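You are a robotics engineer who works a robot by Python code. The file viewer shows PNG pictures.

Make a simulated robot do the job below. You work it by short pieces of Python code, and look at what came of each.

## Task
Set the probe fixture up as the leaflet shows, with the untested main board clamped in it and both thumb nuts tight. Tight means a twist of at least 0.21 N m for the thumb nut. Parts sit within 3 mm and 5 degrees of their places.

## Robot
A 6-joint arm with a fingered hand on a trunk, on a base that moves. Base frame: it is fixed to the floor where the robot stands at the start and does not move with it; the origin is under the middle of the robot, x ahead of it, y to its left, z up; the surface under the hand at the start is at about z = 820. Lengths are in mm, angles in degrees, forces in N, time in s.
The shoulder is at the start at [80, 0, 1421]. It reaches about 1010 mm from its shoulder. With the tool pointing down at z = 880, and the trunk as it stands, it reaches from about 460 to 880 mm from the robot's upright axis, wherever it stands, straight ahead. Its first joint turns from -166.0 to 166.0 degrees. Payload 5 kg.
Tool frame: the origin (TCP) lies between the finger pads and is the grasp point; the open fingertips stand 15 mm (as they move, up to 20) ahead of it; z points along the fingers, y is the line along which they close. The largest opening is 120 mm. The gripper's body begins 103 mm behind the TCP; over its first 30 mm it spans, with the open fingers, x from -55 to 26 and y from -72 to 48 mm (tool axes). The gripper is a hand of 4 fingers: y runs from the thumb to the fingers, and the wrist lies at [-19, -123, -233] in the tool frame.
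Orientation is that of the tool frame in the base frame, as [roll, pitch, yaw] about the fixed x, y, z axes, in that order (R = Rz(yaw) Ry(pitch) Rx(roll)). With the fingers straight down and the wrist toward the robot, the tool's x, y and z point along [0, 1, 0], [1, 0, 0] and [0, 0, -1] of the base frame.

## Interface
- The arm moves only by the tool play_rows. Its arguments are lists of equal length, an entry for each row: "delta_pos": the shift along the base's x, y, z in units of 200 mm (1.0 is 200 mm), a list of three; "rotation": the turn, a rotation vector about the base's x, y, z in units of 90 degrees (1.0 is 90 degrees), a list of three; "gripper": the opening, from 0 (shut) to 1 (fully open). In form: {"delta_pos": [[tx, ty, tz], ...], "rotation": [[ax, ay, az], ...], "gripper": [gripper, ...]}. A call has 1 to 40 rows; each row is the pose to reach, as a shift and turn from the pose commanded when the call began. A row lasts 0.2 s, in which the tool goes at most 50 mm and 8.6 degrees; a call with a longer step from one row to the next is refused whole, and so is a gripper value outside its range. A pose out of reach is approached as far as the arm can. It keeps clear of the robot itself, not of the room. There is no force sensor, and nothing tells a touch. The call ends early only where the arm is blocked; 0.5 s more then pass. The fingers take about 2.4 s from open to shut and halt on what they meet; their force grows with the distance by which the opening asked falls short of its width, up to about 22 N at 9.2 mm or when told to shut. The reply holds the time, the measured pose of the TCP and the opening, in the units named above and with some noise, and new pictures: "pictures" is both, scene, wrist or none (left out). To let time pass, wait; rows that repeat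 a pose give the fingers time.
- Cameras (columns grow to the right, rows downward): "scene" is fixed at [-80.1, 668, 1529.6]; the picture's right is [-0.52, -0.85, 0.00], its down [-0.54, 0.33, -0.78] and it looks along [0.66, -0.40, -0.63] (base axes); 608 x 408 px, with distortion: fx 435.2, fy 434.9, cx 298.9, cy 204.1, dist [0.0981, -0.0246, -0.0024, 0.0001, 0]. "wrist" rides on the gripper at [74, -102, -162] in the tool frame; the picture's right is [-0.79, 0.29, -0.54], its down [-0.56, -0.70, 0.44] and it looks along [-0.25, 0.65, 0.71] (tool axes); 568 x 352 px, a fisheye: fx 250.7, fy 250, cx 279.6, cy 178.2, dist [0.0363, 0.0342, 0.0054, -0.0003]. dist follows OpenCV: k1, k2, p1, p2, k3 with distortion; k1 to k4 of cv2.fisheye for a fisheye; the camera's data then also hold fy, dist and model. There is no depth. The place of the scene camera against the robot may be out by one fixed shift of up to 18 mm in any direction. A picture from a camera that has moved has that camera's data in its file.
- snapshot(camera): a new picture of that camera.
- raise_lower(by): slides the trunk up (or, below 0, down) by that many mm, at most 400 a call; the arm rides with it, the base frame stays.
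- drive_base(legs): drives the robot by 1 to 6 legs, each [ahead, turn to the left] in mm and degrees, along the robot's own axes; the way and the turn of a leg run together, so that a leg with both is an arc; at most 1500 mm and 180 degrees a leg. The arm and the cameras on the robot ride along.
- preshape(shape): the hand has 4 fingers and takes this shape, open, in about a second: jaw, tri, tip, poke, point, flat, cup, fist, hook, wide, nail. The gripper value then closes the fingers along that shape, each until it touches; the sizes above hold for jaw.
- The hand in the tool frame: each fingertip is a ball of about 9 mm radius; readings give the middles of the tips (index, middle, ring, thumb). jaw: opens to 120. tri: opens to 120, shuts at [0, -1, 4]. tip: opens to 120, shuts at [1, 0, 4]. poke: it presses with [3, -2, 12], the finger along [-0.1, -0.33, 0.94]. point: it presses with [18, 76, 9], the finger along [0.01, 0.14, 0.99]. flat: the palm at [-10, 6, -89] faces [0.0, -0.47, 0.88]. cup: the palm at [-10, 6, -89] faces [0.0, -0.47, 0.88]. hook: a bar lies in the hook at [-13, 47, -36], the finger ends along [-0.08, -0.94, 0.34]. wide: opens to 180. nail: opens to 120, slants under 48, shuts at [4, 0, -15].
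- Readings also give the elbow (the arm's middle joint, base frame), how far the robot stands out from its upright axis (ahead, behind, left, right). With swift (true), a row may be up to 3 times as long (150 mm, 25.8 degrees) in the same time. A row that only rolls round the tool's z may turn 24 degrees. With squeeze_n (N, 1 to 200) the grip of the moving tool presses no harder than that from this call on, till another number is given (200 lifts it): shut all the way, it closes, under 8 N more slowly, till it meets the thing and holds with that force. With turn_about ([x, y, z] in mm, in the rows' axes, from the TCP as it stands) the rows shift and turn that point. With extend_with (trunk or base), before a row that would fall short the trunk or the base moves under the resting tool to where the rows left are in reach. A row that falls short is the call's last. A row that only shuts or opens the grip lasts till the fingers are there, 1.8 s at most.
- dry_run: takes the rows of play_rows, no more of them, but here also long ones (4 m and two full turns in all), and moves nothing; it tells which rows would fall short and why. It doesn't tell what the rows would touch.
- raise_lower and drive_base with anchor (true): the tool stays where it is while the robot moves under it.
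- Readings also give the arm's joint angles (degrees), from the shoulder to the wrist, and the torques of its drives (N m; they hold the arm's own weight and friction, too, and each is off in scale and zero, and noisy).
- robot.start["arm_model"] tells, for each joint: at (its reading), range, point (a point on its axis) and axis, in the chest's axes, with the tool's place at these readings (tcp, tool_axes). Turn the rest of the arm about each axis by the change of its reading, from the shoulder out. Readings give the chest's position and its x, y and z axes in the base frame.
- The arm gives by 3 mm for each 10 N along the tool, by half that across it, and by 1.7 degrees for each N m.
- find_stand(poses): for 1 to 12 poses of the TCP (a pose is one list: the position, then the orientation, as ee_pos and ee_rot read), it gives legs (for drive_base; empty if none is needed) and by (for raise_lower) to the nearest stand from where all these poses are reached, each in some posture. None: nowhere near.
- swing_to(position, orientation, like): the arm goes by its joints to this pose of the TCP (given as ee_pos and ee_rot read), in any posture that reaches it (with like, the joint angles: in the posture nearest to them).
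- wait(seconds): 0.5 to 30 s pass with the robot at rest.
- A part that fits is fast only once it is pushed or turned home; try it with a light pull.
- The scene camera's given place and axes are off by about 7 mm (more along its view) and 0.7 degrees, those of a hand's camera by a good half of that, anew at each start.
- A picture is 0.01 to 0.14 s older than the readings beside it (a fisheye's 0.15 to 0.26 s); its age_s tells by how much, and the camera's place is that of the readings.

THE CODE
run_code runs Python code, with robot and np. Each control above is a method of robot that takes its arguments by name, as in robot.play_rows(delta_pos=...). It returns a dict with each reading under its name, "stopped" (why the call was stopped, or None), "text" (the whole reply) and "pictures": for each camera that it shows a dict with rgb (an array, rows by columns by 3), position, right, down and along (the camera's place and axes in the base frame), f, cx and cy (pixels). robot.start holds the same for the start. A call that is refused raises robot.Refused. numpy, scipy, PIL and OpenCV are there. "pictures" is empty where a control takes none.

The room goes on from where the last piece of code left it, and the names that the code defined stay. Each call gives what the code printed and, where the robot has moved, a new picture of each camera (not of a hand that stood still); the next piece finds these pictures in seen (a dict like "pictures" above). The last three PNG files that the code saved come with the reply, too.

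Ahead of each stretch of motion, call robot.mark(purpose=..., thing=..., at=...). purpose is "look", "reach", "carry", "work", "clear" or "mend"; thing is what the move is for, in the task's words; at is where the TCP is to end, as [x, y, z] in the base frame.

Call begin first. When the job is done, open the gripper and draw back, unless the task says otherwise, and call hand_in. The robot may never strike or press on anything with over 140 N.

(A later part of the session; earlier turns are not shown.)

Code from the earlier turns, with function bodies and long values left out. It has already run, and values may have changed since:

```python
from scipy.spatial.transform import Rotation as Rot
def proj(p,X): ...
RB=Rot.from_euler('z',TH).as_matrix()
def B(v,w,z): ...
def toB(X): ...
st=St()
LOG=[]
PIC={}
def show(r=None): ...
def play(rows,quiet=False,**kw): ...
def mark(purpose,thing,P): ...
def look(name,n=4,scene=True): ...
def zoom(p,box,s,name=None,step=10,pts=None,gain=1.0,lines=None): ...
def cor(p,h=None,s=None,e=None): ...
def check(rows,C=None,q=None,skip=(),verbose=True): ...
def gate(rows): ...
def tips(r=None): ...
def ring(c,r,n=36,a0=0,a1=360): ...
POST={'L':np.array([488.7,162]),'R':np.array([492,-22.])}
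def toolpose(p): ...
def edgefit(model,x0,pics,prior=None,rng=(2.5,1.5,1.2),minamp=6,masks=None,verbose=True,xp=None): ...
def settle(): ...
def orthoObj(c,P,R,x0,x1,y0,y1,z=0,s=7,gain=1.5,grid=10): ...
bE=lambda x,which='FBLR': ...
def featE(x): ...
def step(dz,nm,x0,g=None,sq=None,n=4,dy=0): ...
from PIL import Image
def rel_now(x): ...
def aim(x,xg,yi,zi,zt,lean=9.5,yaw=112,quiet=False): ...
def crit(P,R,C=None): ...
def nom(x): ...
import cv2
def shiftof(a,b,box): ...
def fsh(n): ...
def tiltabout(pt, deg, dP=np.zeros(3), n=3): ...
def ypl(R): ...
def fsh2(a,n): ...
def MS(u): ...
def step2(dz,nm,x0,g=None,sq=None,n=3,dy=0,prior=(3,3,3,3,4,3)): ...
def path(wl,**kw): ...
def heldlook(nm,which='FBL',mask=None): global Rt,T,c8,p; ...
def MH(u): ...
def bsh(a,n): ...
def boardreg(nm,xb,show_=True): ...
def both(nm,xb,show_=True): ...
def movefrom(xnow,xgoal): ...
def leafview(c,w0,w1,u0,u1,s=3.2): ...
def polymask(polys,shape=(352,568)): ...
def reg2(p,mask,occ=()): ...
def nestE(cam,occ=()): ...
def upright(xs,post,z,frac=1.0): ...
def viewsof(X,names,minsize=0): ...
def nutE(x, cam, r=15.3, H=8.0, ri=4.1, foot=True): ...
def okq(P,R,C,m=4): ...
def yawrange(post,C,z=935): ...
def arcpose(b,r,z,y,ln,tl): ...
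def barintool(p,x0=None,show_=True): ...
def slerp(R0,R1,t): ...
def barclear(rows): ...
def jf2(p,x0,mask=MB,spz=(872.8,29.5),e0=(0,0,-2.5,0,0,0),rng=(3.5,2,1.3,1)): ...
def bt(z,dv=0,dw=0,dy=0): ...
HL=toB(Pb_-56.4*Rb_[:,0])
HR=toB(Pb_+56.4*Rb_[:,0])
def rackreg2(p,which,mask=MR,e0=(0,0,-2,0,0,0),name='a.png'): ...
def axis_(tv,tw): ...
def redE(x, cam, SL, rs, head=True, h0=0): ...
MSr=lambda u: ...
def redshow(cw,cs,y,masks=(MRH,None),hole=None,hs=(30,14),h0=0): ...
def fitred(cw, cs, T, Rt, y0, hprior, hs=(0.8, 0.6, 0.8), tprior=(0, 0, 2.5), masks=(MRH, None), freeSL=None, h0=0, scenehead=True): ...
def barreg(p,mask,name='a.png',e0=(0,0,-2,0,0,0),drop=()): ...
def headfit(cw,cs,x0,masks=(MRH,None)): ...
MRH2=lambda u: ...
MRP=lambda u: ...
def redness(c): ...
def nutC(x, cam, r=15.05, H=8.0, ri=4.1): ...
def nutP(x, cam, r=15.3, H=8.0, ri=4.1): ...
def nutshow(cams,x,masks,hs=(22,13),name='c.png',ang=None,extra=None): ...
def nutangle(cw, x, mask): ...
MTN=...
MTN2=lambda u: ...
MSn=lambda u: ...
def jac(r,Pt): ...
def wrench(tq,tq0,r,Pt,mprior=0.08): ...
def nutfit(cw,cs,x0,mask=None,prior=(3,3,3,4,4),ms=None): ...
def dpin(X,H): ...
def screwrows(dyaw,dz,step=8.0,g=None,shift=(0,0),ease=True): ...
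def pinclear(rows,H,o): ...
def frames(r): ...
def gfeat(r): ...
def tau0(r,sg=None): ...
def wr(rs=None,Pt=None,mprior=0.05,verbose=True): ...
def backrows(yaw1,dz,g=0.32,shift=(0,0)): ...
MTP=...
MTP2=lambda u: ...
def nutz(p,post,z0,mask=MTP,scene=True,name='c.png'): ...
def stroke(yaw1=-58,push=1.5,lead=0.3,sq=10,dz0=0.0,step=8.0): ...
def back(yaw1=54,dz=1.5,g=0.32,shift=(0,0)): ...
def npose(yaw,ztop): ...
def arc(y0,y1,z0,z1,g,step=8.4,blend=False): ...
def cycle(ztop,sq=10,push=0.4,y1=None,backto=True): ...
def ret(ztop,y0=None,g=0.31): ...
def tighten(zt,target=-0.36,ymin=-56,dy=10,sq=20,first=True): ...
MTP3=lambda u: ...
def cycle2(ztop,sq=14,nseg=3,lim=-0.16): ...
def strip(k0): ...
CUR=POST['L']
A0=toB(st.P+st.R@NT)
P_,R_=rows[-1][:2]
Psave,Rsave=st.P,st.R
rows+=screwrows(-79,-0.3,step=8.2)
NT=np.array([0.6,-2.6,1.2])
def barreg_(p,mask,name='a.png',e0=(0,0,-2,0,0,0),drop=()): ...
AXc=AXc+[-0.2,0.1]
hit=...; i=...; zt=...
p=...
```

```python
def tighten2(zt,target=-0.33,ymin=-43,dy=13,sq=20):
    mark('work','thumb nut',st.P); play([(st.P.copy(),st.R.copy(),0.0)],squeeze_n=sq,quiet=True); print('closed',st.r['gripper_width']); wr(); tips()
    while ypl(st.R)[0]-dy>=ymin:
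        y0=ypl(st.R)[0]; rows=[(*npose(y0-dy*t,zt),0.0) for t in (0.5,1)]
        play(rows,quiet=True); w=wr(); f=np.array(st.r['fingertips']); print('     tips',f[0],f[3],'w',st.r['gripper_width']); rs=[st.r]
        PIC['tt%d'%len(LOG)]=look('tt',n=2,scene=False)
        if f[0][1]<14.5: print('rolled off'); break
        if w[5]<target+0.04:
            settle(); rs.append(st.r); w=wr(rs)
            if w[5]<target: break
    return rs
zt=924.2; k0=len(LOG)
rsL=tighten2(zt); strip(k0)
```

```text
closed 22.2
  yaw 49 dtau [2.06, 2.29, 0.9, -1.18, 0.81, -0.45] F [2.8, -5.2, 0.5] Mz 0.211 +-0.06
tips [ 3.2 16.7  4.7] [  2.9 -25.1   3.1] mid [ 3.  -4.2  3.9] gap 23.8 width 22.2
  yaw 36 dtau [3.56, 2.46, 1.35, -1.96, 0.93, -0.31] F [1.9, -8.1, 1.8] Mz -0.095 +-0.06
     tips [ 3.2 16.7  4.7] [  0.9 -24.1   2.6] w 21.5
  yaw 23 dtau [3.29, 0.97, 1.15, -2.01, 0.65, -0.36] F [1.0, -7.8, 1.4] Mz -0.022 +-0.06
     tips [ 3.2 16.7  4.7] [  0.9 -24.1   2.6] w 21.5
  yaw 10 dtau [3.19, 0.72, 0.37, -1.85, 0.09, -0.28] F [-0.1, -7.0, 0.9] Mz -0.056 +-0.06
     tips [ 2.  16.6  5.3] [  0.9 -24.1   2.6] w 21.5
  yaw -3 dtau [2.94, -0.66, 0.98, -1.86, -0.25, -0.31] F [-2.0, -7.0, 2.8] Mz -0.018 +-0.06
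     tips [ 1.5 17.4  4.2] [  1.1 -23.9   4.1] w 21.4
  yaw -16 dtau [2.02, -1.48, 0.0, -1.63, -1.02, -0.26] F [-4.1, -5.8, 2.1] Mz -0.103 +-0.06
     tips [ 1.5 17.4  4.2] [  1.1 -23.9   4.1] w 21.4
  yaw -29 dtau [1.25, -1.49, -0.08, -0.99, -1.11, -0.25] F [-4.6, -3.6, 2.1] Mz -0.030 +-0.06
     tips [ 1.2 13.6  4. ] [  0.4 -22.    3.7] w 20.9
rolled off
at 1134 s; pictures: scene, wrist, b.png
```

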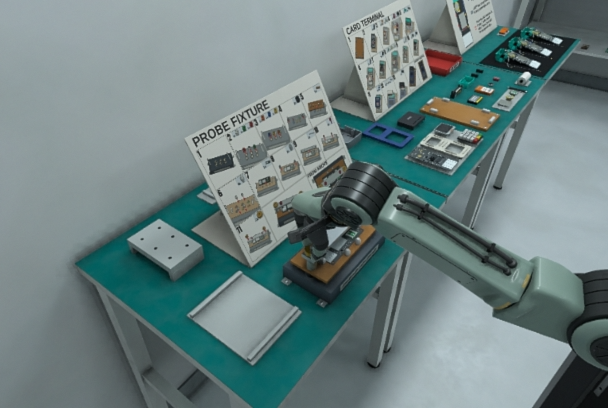

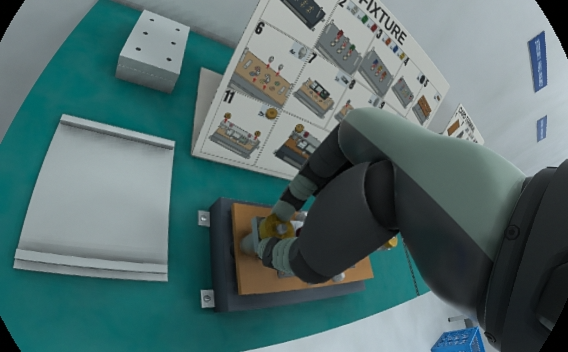

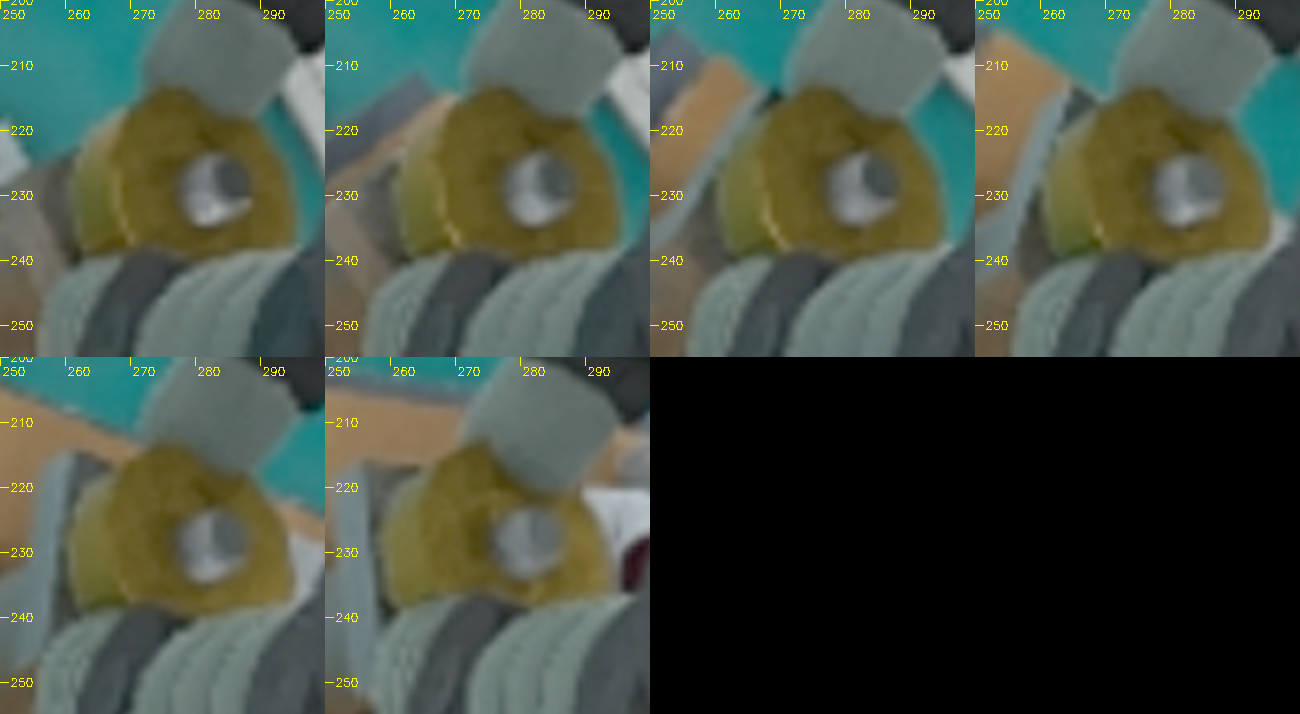

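```python
NT=np.array([1.2,-2.4,1.2]); zt=924.2
ret(zt,y0=42); rs=[st.r]; settle(); rs.append(st.r); wr(rs)
p=look('na10',n=6); x,cw,cs,T,Rt=nutz(p,CUR,924.0)
ang=nutangle(cw,[*x[:3],0,0],MTP)
im=orthoObj(cw,B(*x[:3]),RB,-20,20,-20,20,s=20,gain=1.8)
for k in range(12):
    a=np.radians(ang+30*k); cv2.circle(im,(int((15.6*np.cos(a)+20)*20),int((20-15.6*np.sin(a))*20)),4,(255,0,255),-1)
Image.fromarray(im).save('b.png')
```

```text
yaw 42 dtau [0.02, 0.56, -0.23, -0.0, -0.04, 0.05] F [-0.1, 0.1, -0.0] Mz -0.050 +-0.06
ew [-1.1  0.9 -2.  -0.  -0.1  0.1] es [ 0.1  0.2 -0.2] tool-cmd [ 0.7 -1.  -2.9]
fit [488.95, 162.16, 923.88, 930.36] n [68, 30] mad px 0.21
nut top 923.88, post top 930.36, stands out 6.48 in tool [ 1.3 -1.9  0.4]
corner at 15.1 amp 0.07 r 15.51 n 104
at 1138 s; pictures: scene, wrist, c.png, b.png
```

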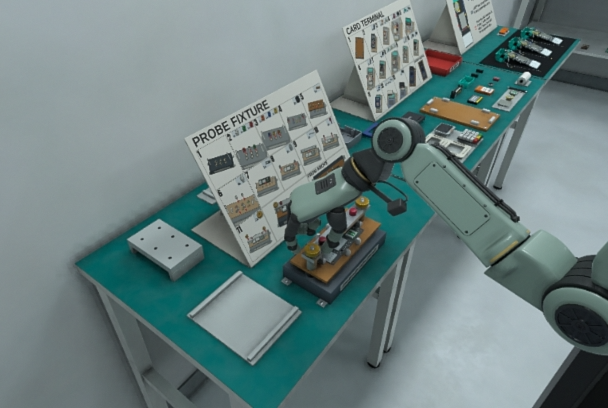

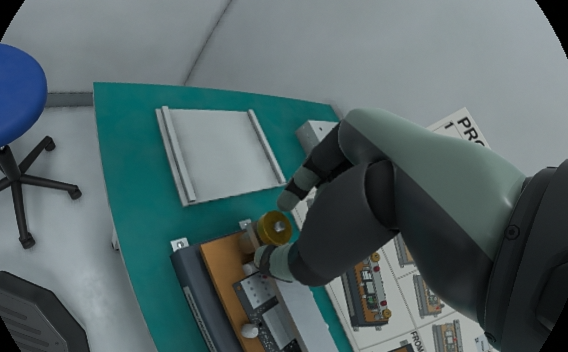

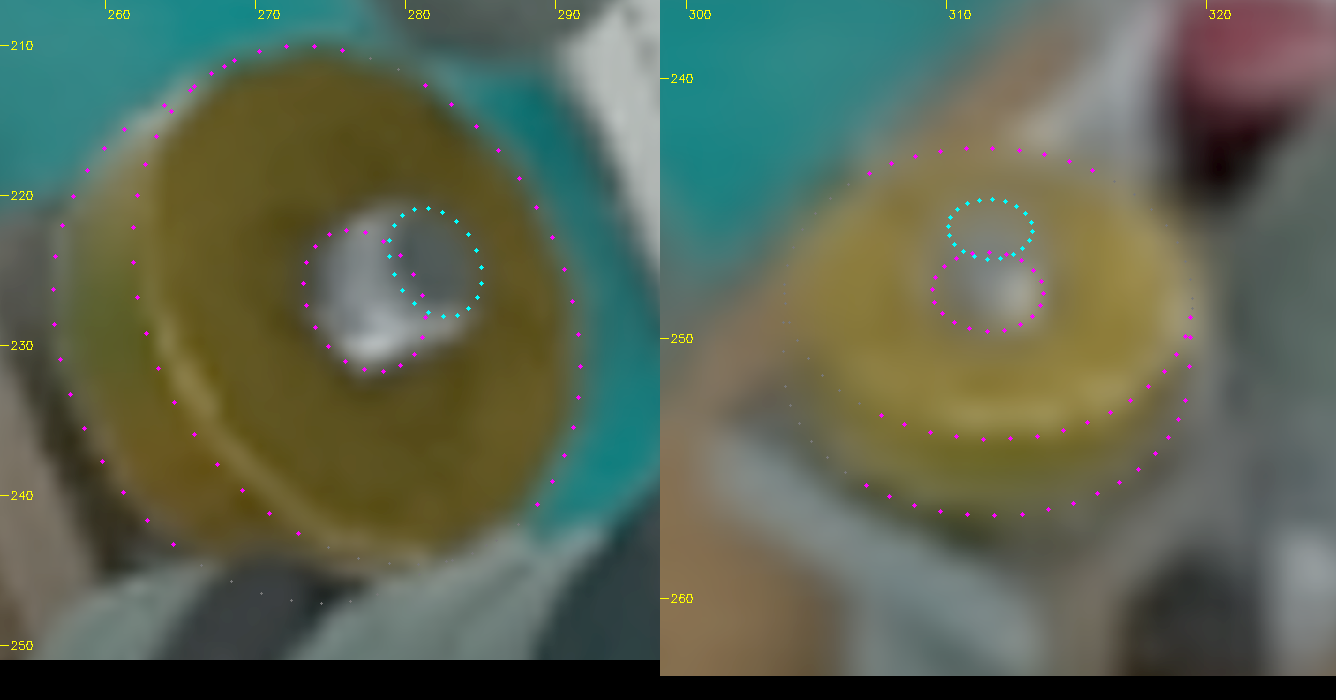

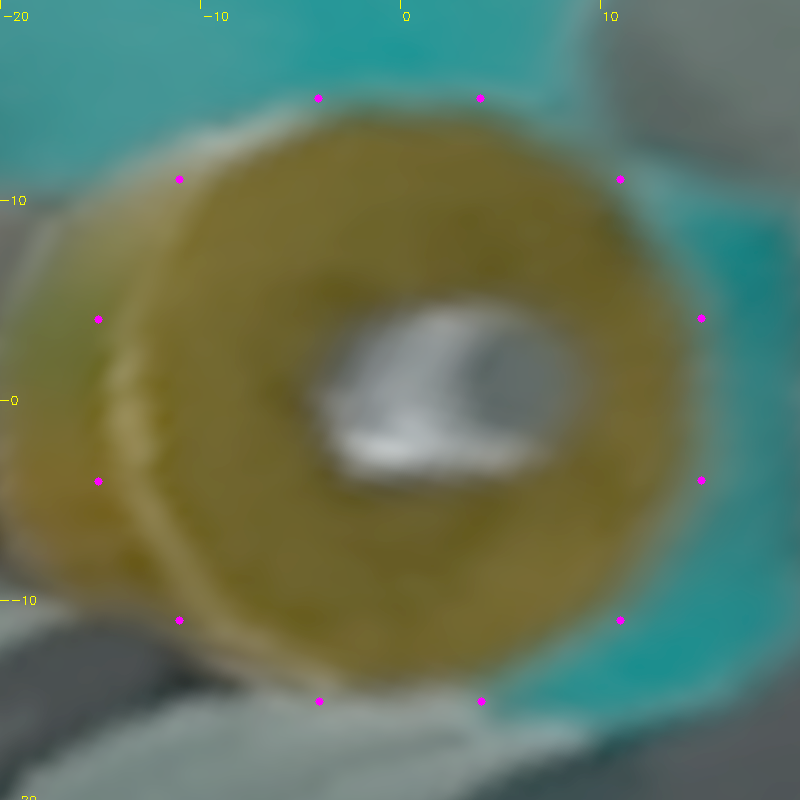

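```python
zt=924.1
play([(*npose(y_,zt),0.29) for y_ in (36.5,31)],quiet=True)
k0=len(LOG)
rsL=tighten2(zt,ymin=-45,dy=15); strip(k0)
```

```text
closed 19.7
  yaw 31 dtau [0.32, -0.07, -1.44, -0.42, -0.18, -0.11] F [0.9, -0.7, -3.1] Mz 0.052 +-0.06
tips [ 2.3 15.4  3.2] [ -0.7 -19.1   3.4] mid [ 0.8 -1.9  3.3] gap 16.6 width 19.7
  yaw 16 dtau [0.23, -1.09, -0.09, -0.28, -0.07, -0.08] F [-0.3, -0.9, -0.6] Mz 0.028 +-0.06
     tips [ 2.  14.3  3.3] [ -2.9 -19.4   2.3] w 17.2
rolled off
at 1141 s; pictures: scene, wrist, b.png
```

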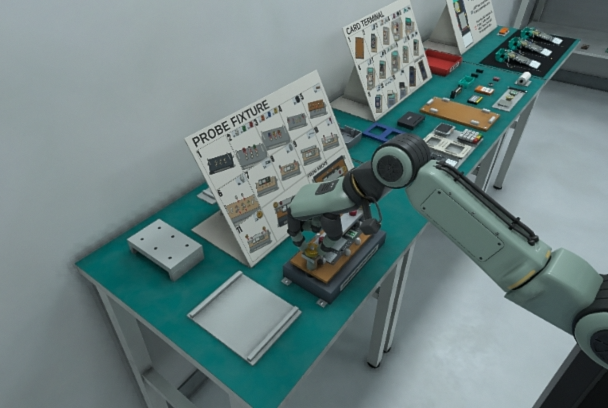

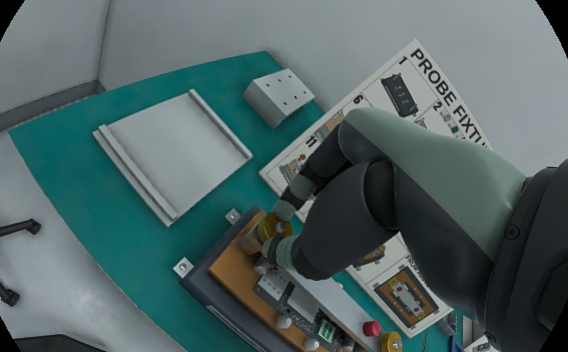

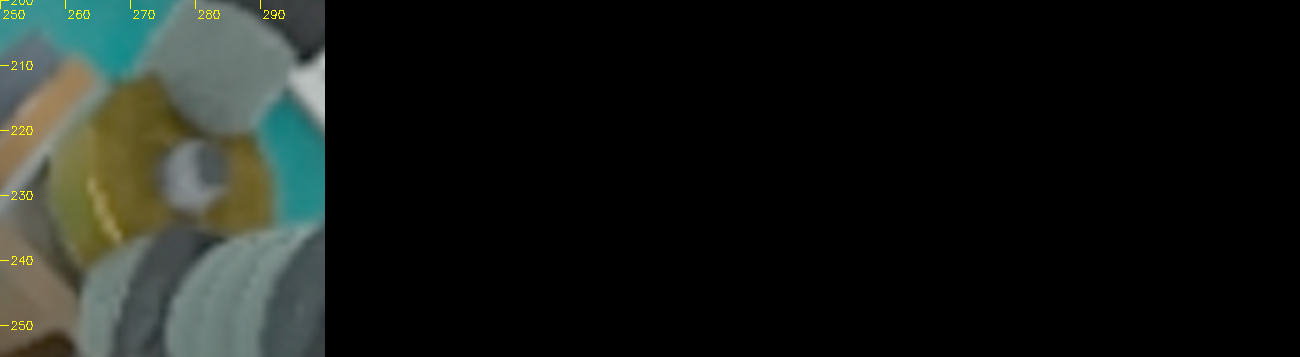

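```python
p=look('na11',n=6); show(); f=np.array(st.r['fingertips']); print(f)
cw,cs,T,Rt=barreg(p,MTN2,name=None,drop=[HR,HL,[*POST['R'],911],[*POST['L'],911]])
F=T+f@Rt.T; print(toB(F)[[0,3]], 'radius',np.hypot(*(toB(F)[[0,3],:2]-CUR).T))
def ball(c,X,r=9):
    d=X-c['position']; d/=np.linalg.norm(d); e1=np.cross(d,[0,0,1]); e1/=np.linalg.norm(e1); e2=np.cross(d,e1); t=np.linspace(0,2*np.pi,40)
    return proj(c,X+r*(np.cos(t)[:,None]*e1+np.sin(t)[:,None]*e2))
im1=zoom(cs,(292,228,332,268),17,gain=1.5); im2=zoom(cs,(292,228,332,268),17,gain=1.5,lines=[ball(cs,F[0]),ball(cs,F[3]),(proj(cs,ring(B(*CUR,923.9),15,40,0,359.9)[0]),(0,255,255))])
Image.fromarray(np.hstack([im1,im2])).save('a.png')
im1=zoom(cw,(248,195,308,255),11,gain=1.5); im2=zoom(cw,(248,195,308,255),11,gain=1.5,lines=[ball(cw,F[0]),ball(cw,F[3]),(proj(cw,ring(B(*CUR,923.9),15,40,0,359.9)[0]),(0,255,255))])
Image.fromarray(np.hstack([im1,im2])).save('b.png')
```

```text
t 1141.1 bench [491.3 161.8 926.3] err [ 0.6 -0.5 -0.9] [ 0.1  0.2 -0. ] w 17.2 q [56.2, -4.5, 0.0, 117.0, 10.2, -74.0, -18.5] stopped None
[[  2.   14.3   3.3]
 [ -9.9  -3.2 -68.5]
 [-32.4  -6.4 -78.3]
 [ -2.9 -19.4   2.3]]
ew [-0.9 -0.1 -2.6 -0.3  0.1  0.4] es [ 0.1  0.3 -0.1] tool-cmd [ 0.7 -0.3 -2.6]
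[[504.6 167.9 921.8]
 [473.7 153.6 921.5]] radius [16.7 17.4]
at 1141 s; pictures: a.png, b.png
```

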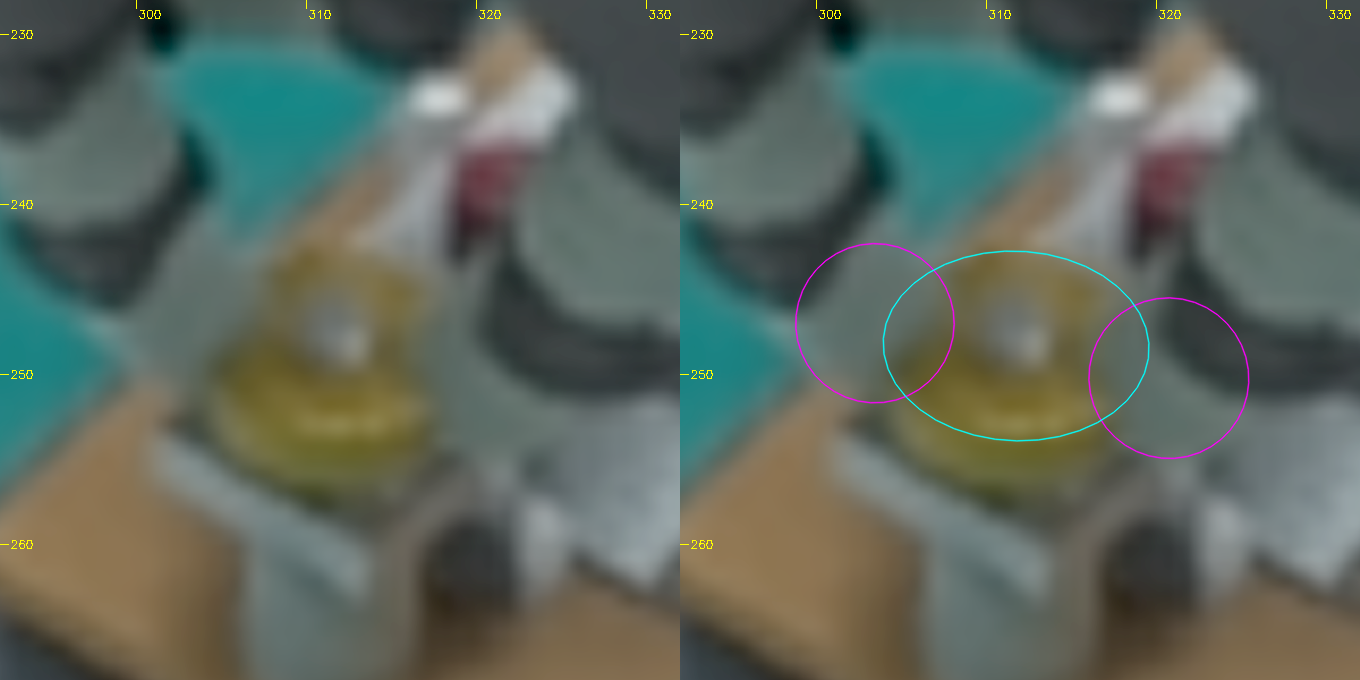

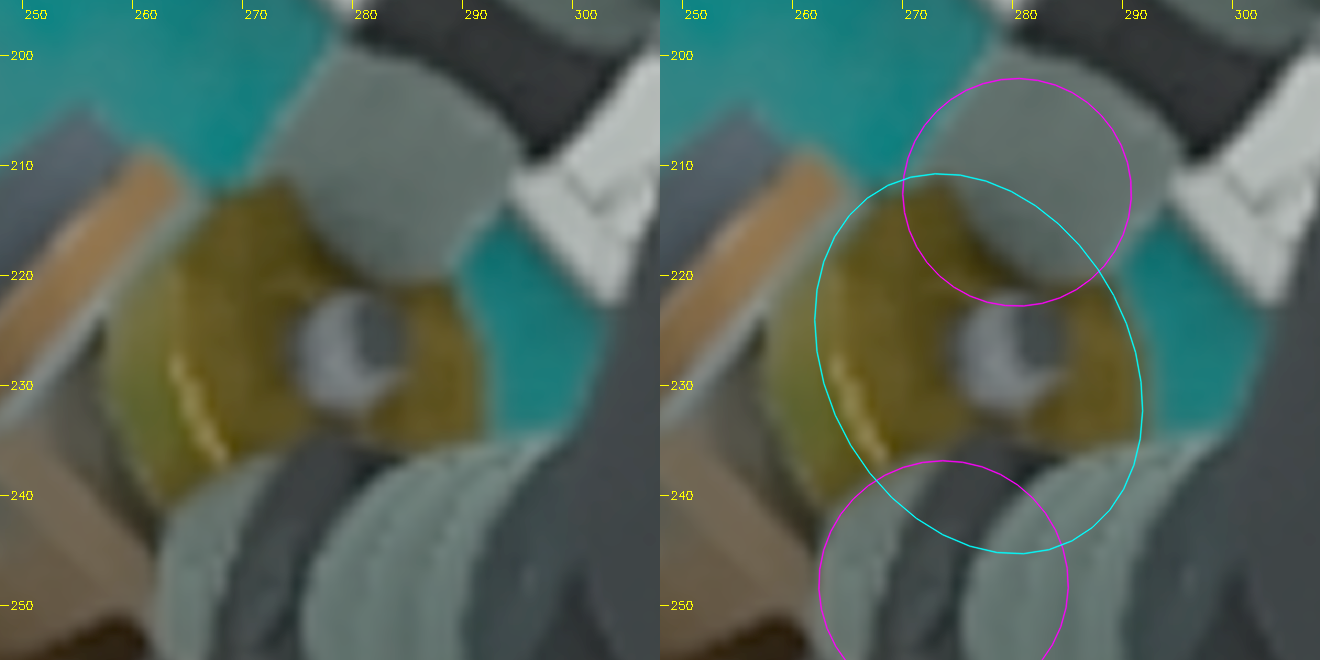

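```python
def steps(zt,target=-0.33,ymin=-45,dy=15):
    rs=[st.r]
    while ypl(st.R)[0]-dy>=ymin-0.5:
        y0=ypl(st.R)[0]; rows=[(*npose(y0-dy*t,zt),0.0) for t in (0.5,1)]
        play(rows,quiet=True); w=wr(); f=np.array(st.r['fingertips']); print('     tips',f[0],f[3],'w',st.r['gripper_width']); rs=[st.r]
        PIC['tt%d'%len(LOG)]=look('tt',n=3,scene=False)
        if w[5]<target+0.04:
            settle(); rs.append(st.r); w=wr(rs)
            if w[5]<target: break
    return rs
k0=len(LOG)-1
rsL=steps(924.0); strip(k0)
```

```text
yaw 1 dtau [0.25, -0.13, 0.42, -0.24, 0.09, -0.03] F [-0.1, -0.8, 0.8] Mz -0.007 +-0.06
     tips [ 2.  14.3  3.3] [ -2.5 -18.8   2.7] w 16.9
  yaw -14 dtau [0.55, -0.77, -0.59, -0.39, -0.62, -0.1] F [-2.0, -1.6, -0.3] Mz -0.042 +-0.06
     tips [ 2.7 14.8  4.3] [ -2.5 -18.8   2.7] w 17.1
  yaw -29 dtau [0.6, -1.79, -0.75, -0.63, -0.81, -0.11] F [-2.6, -2.4, -0.2] Mz -0.093 +-0.06
     tips [ 2.3 14.1  4.3] [ -2.5 -18.8   2.7] w 17.1
  yaw -44 dtau [0.87, -1.91, -0.62, -0.62, -0.97, -0.09] F [-3.2, -2.4, 0.3] Mz -0.137 +-0.06
     tips [ 2.3 14.1  4.3] [ -2.5 -18.8   2.7] w 17.1
at 1144 s; pictures: scene, wrist, b.png
```

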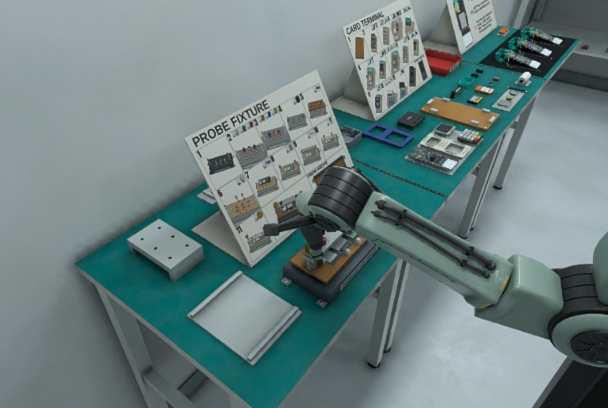

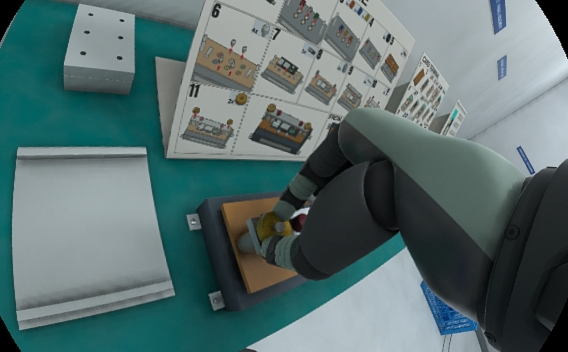

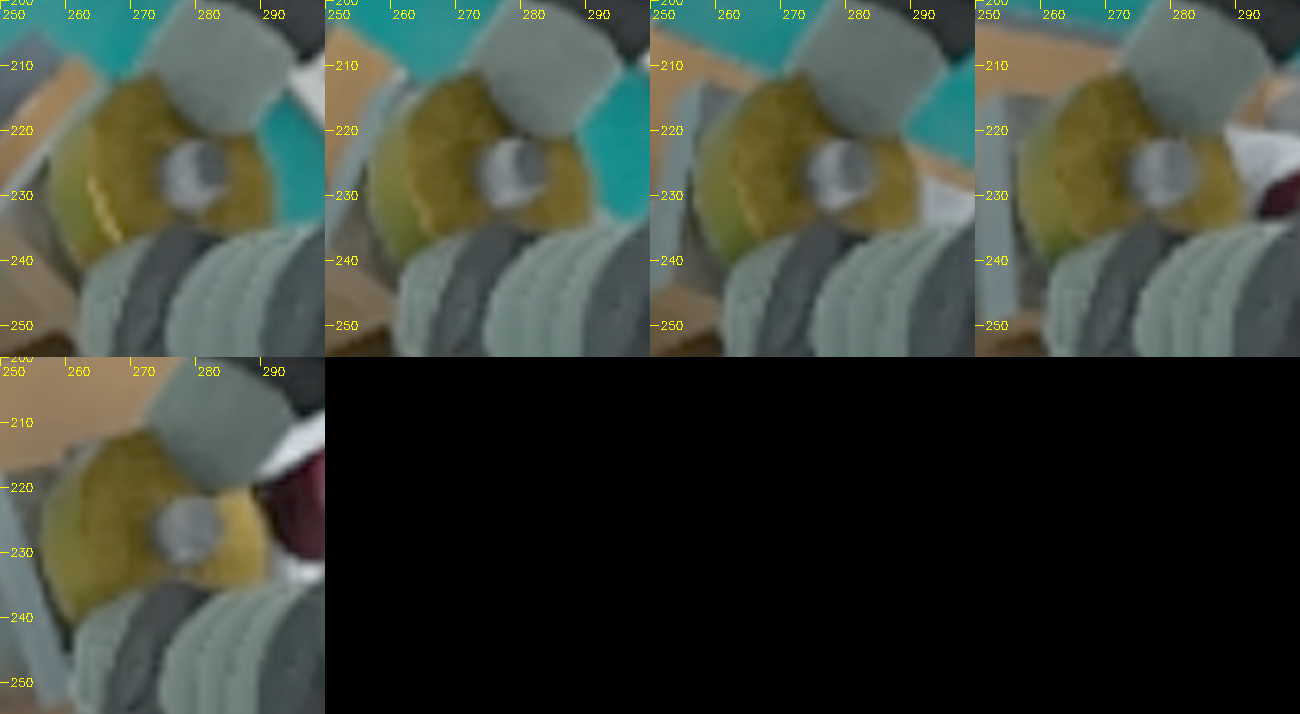

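```python
zt=923.8
ret(zt,y0=43); rs=[st.r]; settle(); rs.append(st.r); wr(rs)
p=look('na12',n=6); x,cw,cs,T,Rt=nutz(p,CUR,923.7)
ang=nutangle(cw,[*x[:3],0,0],MTP)
im=orthoObj(cw,B(*x[:3]),RB,-20,20,-20,20,s=20,gain=1.8)
for k in range(12):
    a=np.radians(ang+30*k); cv2.circle(im,(int((15.6*np.cos(a)+20)*20),int((20-15.6*np.sin(a))*20)),4,(255,0,255),-1)
Image.fromarray(im).save('b.png')
```

```text
yaw 43 dtau [0.08, 0.5, 0.08, -0.02, 0.03, 0.02] F [-0.0, -0.2, 0.4] Mz -0.020 +-0.06
ew [-1.4  0.7 -2.4 -0.  -0.   0. ] es [ 0.1  0.2 -0.2] tool-cmd [ 0.1 -0.6 -2.1]
fit [488.86, 161.93, 924.12, 930.29] n [68, 33] mad px 0.14
nut top 924.12, post top 930.29, stands out 6.17 in tool [ 0.6 -2.   0.5]
corner at 19.5 amp 0.13 r 15.51 n 92
at 1149 s; pictures: scene, wrist, c.png, b.png
```

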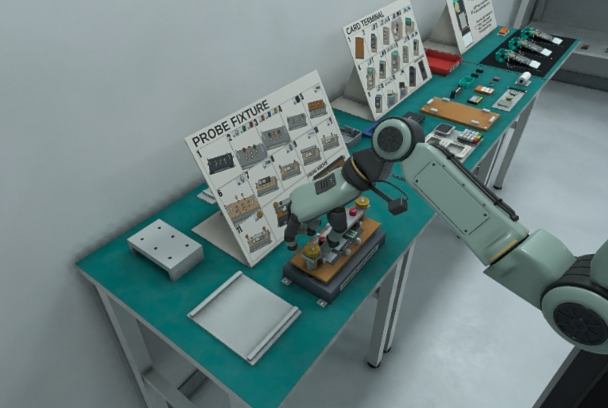

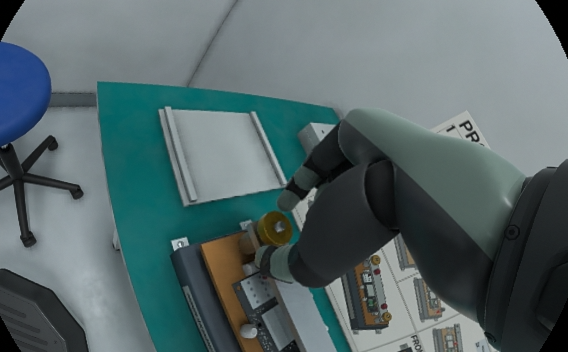

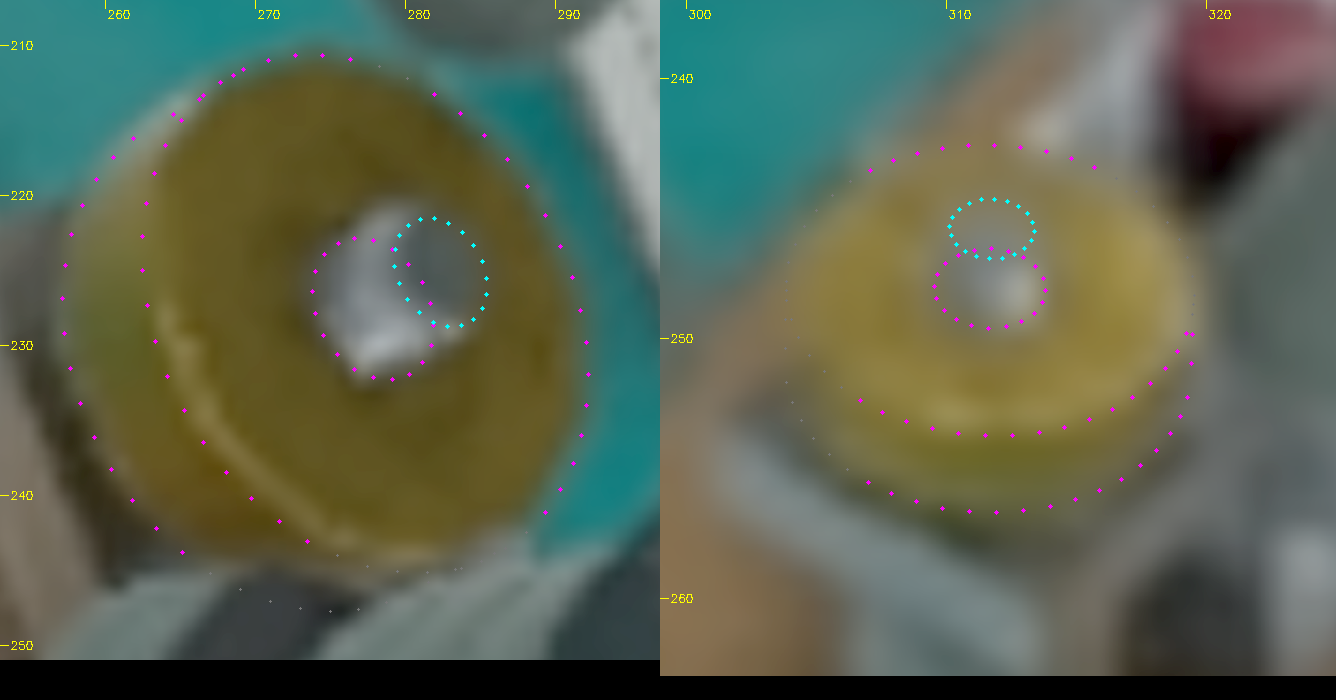

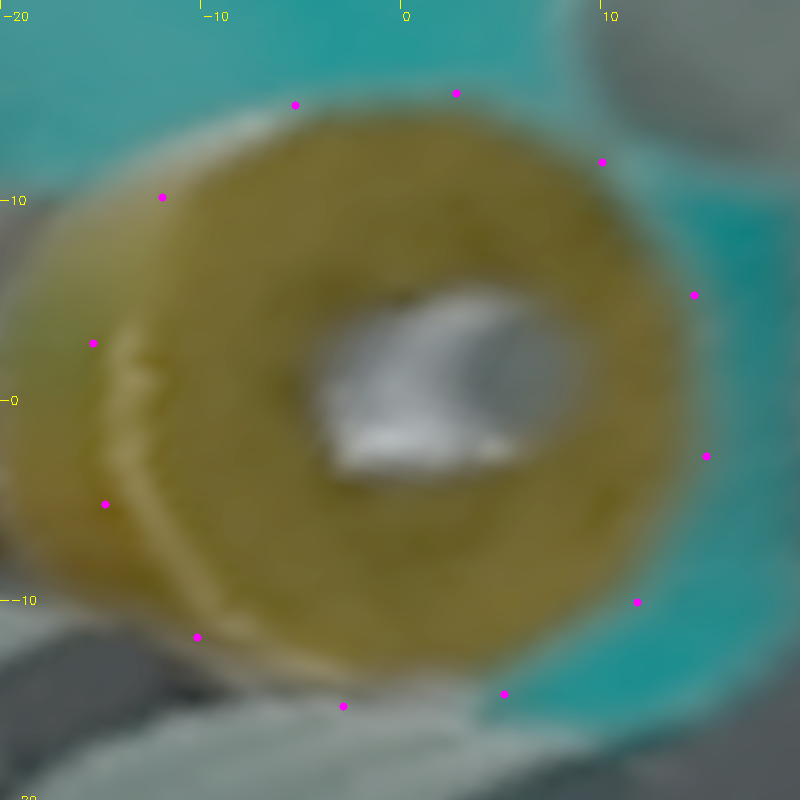

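```python
zt=923.8
play([(*npose(36,zt),0.29)],quiet=True)
mark('work','thumb nut',st.P); play([(st.P.copy(),st.R.copy(),0.0)],squeeze_n=20,quiet=True); print('closed',st.r['gripper_width']); wr(); tips()
k0=len(LOG)
rsL=steps(zt,ymin=-48,dy=14); strip(k0)
```

```text
closed 19.8
  yaw 36 dtau [-0.36, -0.34, -0.65, -0.08, 0.1, -0.02] F [1.4, 0.6, -2.2] Mz 0.001 +-0.06
tips [ 1.5 14.3  3.5] [ -0.4 -19.2   3.6] mid [ 0.6 -2.4  3.5] gap 15.6 width 19.8
  yaw 22 dtau [-0.04, 0.13, 0.18, 0.01, 0.39, 0.02] F [1.6, 0.2, -0.4] Mz -0.031 +-0.06
     tips [ 1.3 14.3  4.9] [ -2.2 -18.9   2.3] w 16.7
  yaw 8 dtau [0.71, -0.1, 0.21, -0.19, 0.28, -0.04] F [1.0, -0.9, -0.0] Mz 0.012 +-0.06
     tips [ 2.2 15.9  4.9] [ -2.2 -18.9   2.3] w 16.7
  yaw -6 dtau [0.77, 0.3, 0.04, -0.22, -0.17, 0.01] F [-0.6, -0.9, 0.4] Mz -0.077 +-0.06
     tips [ 2.  15.5  4.5] [ -2.2 -18.9   2.3] w 16.4
  yaw -20 dtau [0.99, 0.38, -0.35, -0.66, -0.11, 0.04] F [0.7, -2.2, -0.5] Mz -0.153 +-0.06
     tips [ 2.  15.5  4.5] [ -2.2 -18.9   2.3] w 15.6
  yaw -34 dtau [0.98, -1.51, -0.03, -0.83, -0.47, -0.01] F [-1.4, -2.7, 0.7] Mz -0.150 +-0.06
     tips [ 2.5 14.3  4.9] [ -3.4 -19.1   3.6] w 15.3
  yaw -48 dtau [0.08, 1.4, -0.28, -0.23, 0.55, 0.07] F [2.6, -0.6, -0.6] Mz 0.032 +-0.06
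     tips [ 6.9 13.9  4.6] [ -1.7 -19.3   3.2] w 15.0
at 1156 s; pictures: scene, wrist, b.png
```

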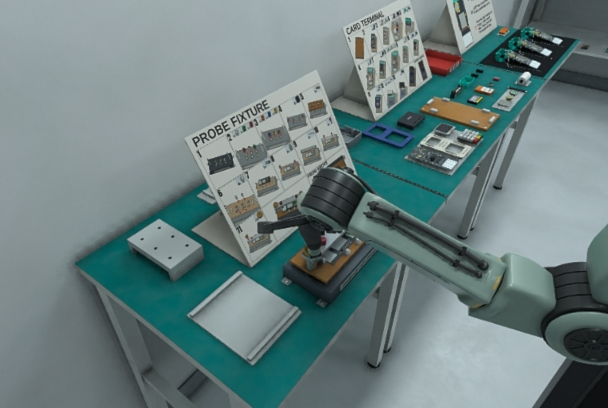

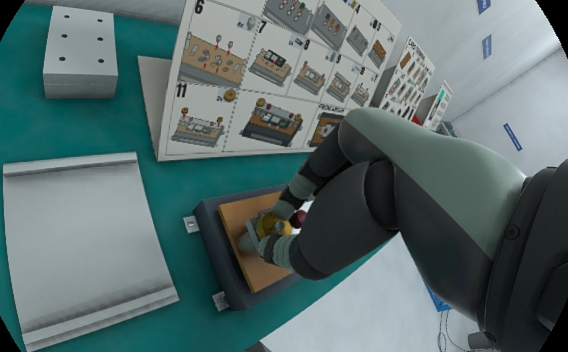

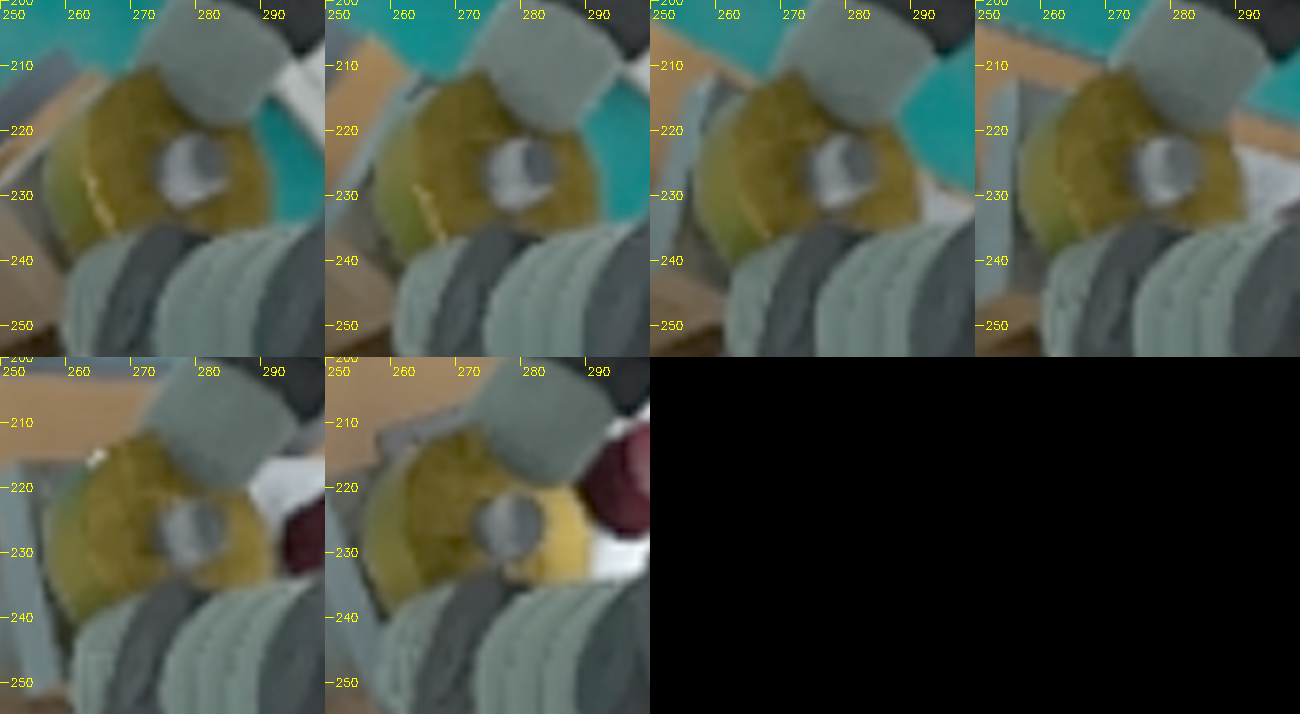

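```python
ksA=[k for k in PIC if k.startswith('tt') and k!='tt']; print(ksA)
def handortho(k,s=13):
    p=PIC[k]; c=cor(p); T,Rt=toolpose(p)
    x_=edgefit(lambda x:[nutC([x[0],x[1],x[2]],c['position'])],toB(T+Rt@[0.6,-2,0.5]),[c],[3,3,.2],rng=(2.5,1.5,1),masks=[lambda u:MTN(u)&(np.hypot(u[:,0]-278,u[:,1]-226)>8)&(u[:,1]<233)&~((u[:,0]>272)&(u[:,1]<221))],minamp=3,verbose=False)
    yw=ypl(Rt)[0]; Rh=RB@Rot.from_euler('z',yw-90,degrees=True).as_matrix()
    im=orthoObj(c,B(*x_),Rh,-18,18,-18,18,s=s,gain=1.7,grid=0); cv2.putText(im,'%s %.0f'%(k,yw),(5,15),0,0.5,(255,255,0))
    return im
ims=[handortho(k) for k in ksA[-6:]]
Image.fromarray(np.vstack([np.hstack(ims[:3]),np.hstack(ims[3:])])).save('a.png')
ims=[handortho(k) for k in ksA[9:15]]
Image.fromarray(np.vstack([np.hstack(ims[:3]),np.hstack(ims[3:])])).save('b.png')
ims=[handortho(k) for k in ksA[:6]]
Image.fromarray(np.vstack([np.hstack(ims[:3]),np.hstack(ims[3:])])).save('c.png')
```

```text
['tt341', 'tt342', 'tt343', 'tt344', 'tt345', 'tt346', 'tt347', 'tt348', 'tt349', 'tt369', 'tt370', 'tt371', 'tt372', 'tt373', 'tt374', 'tt413', 'tt414', 'tt415', 'tt416', 'tt417', 'tt418', 'tt422', 'tt423', 'tt424', 'tt425', 'tt426', 'tt430', 'tt431', 'tt432', 'tt433', 'tt434', 'tt435']
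at 1156 s; pictures: a.png, b.png, c.png
```

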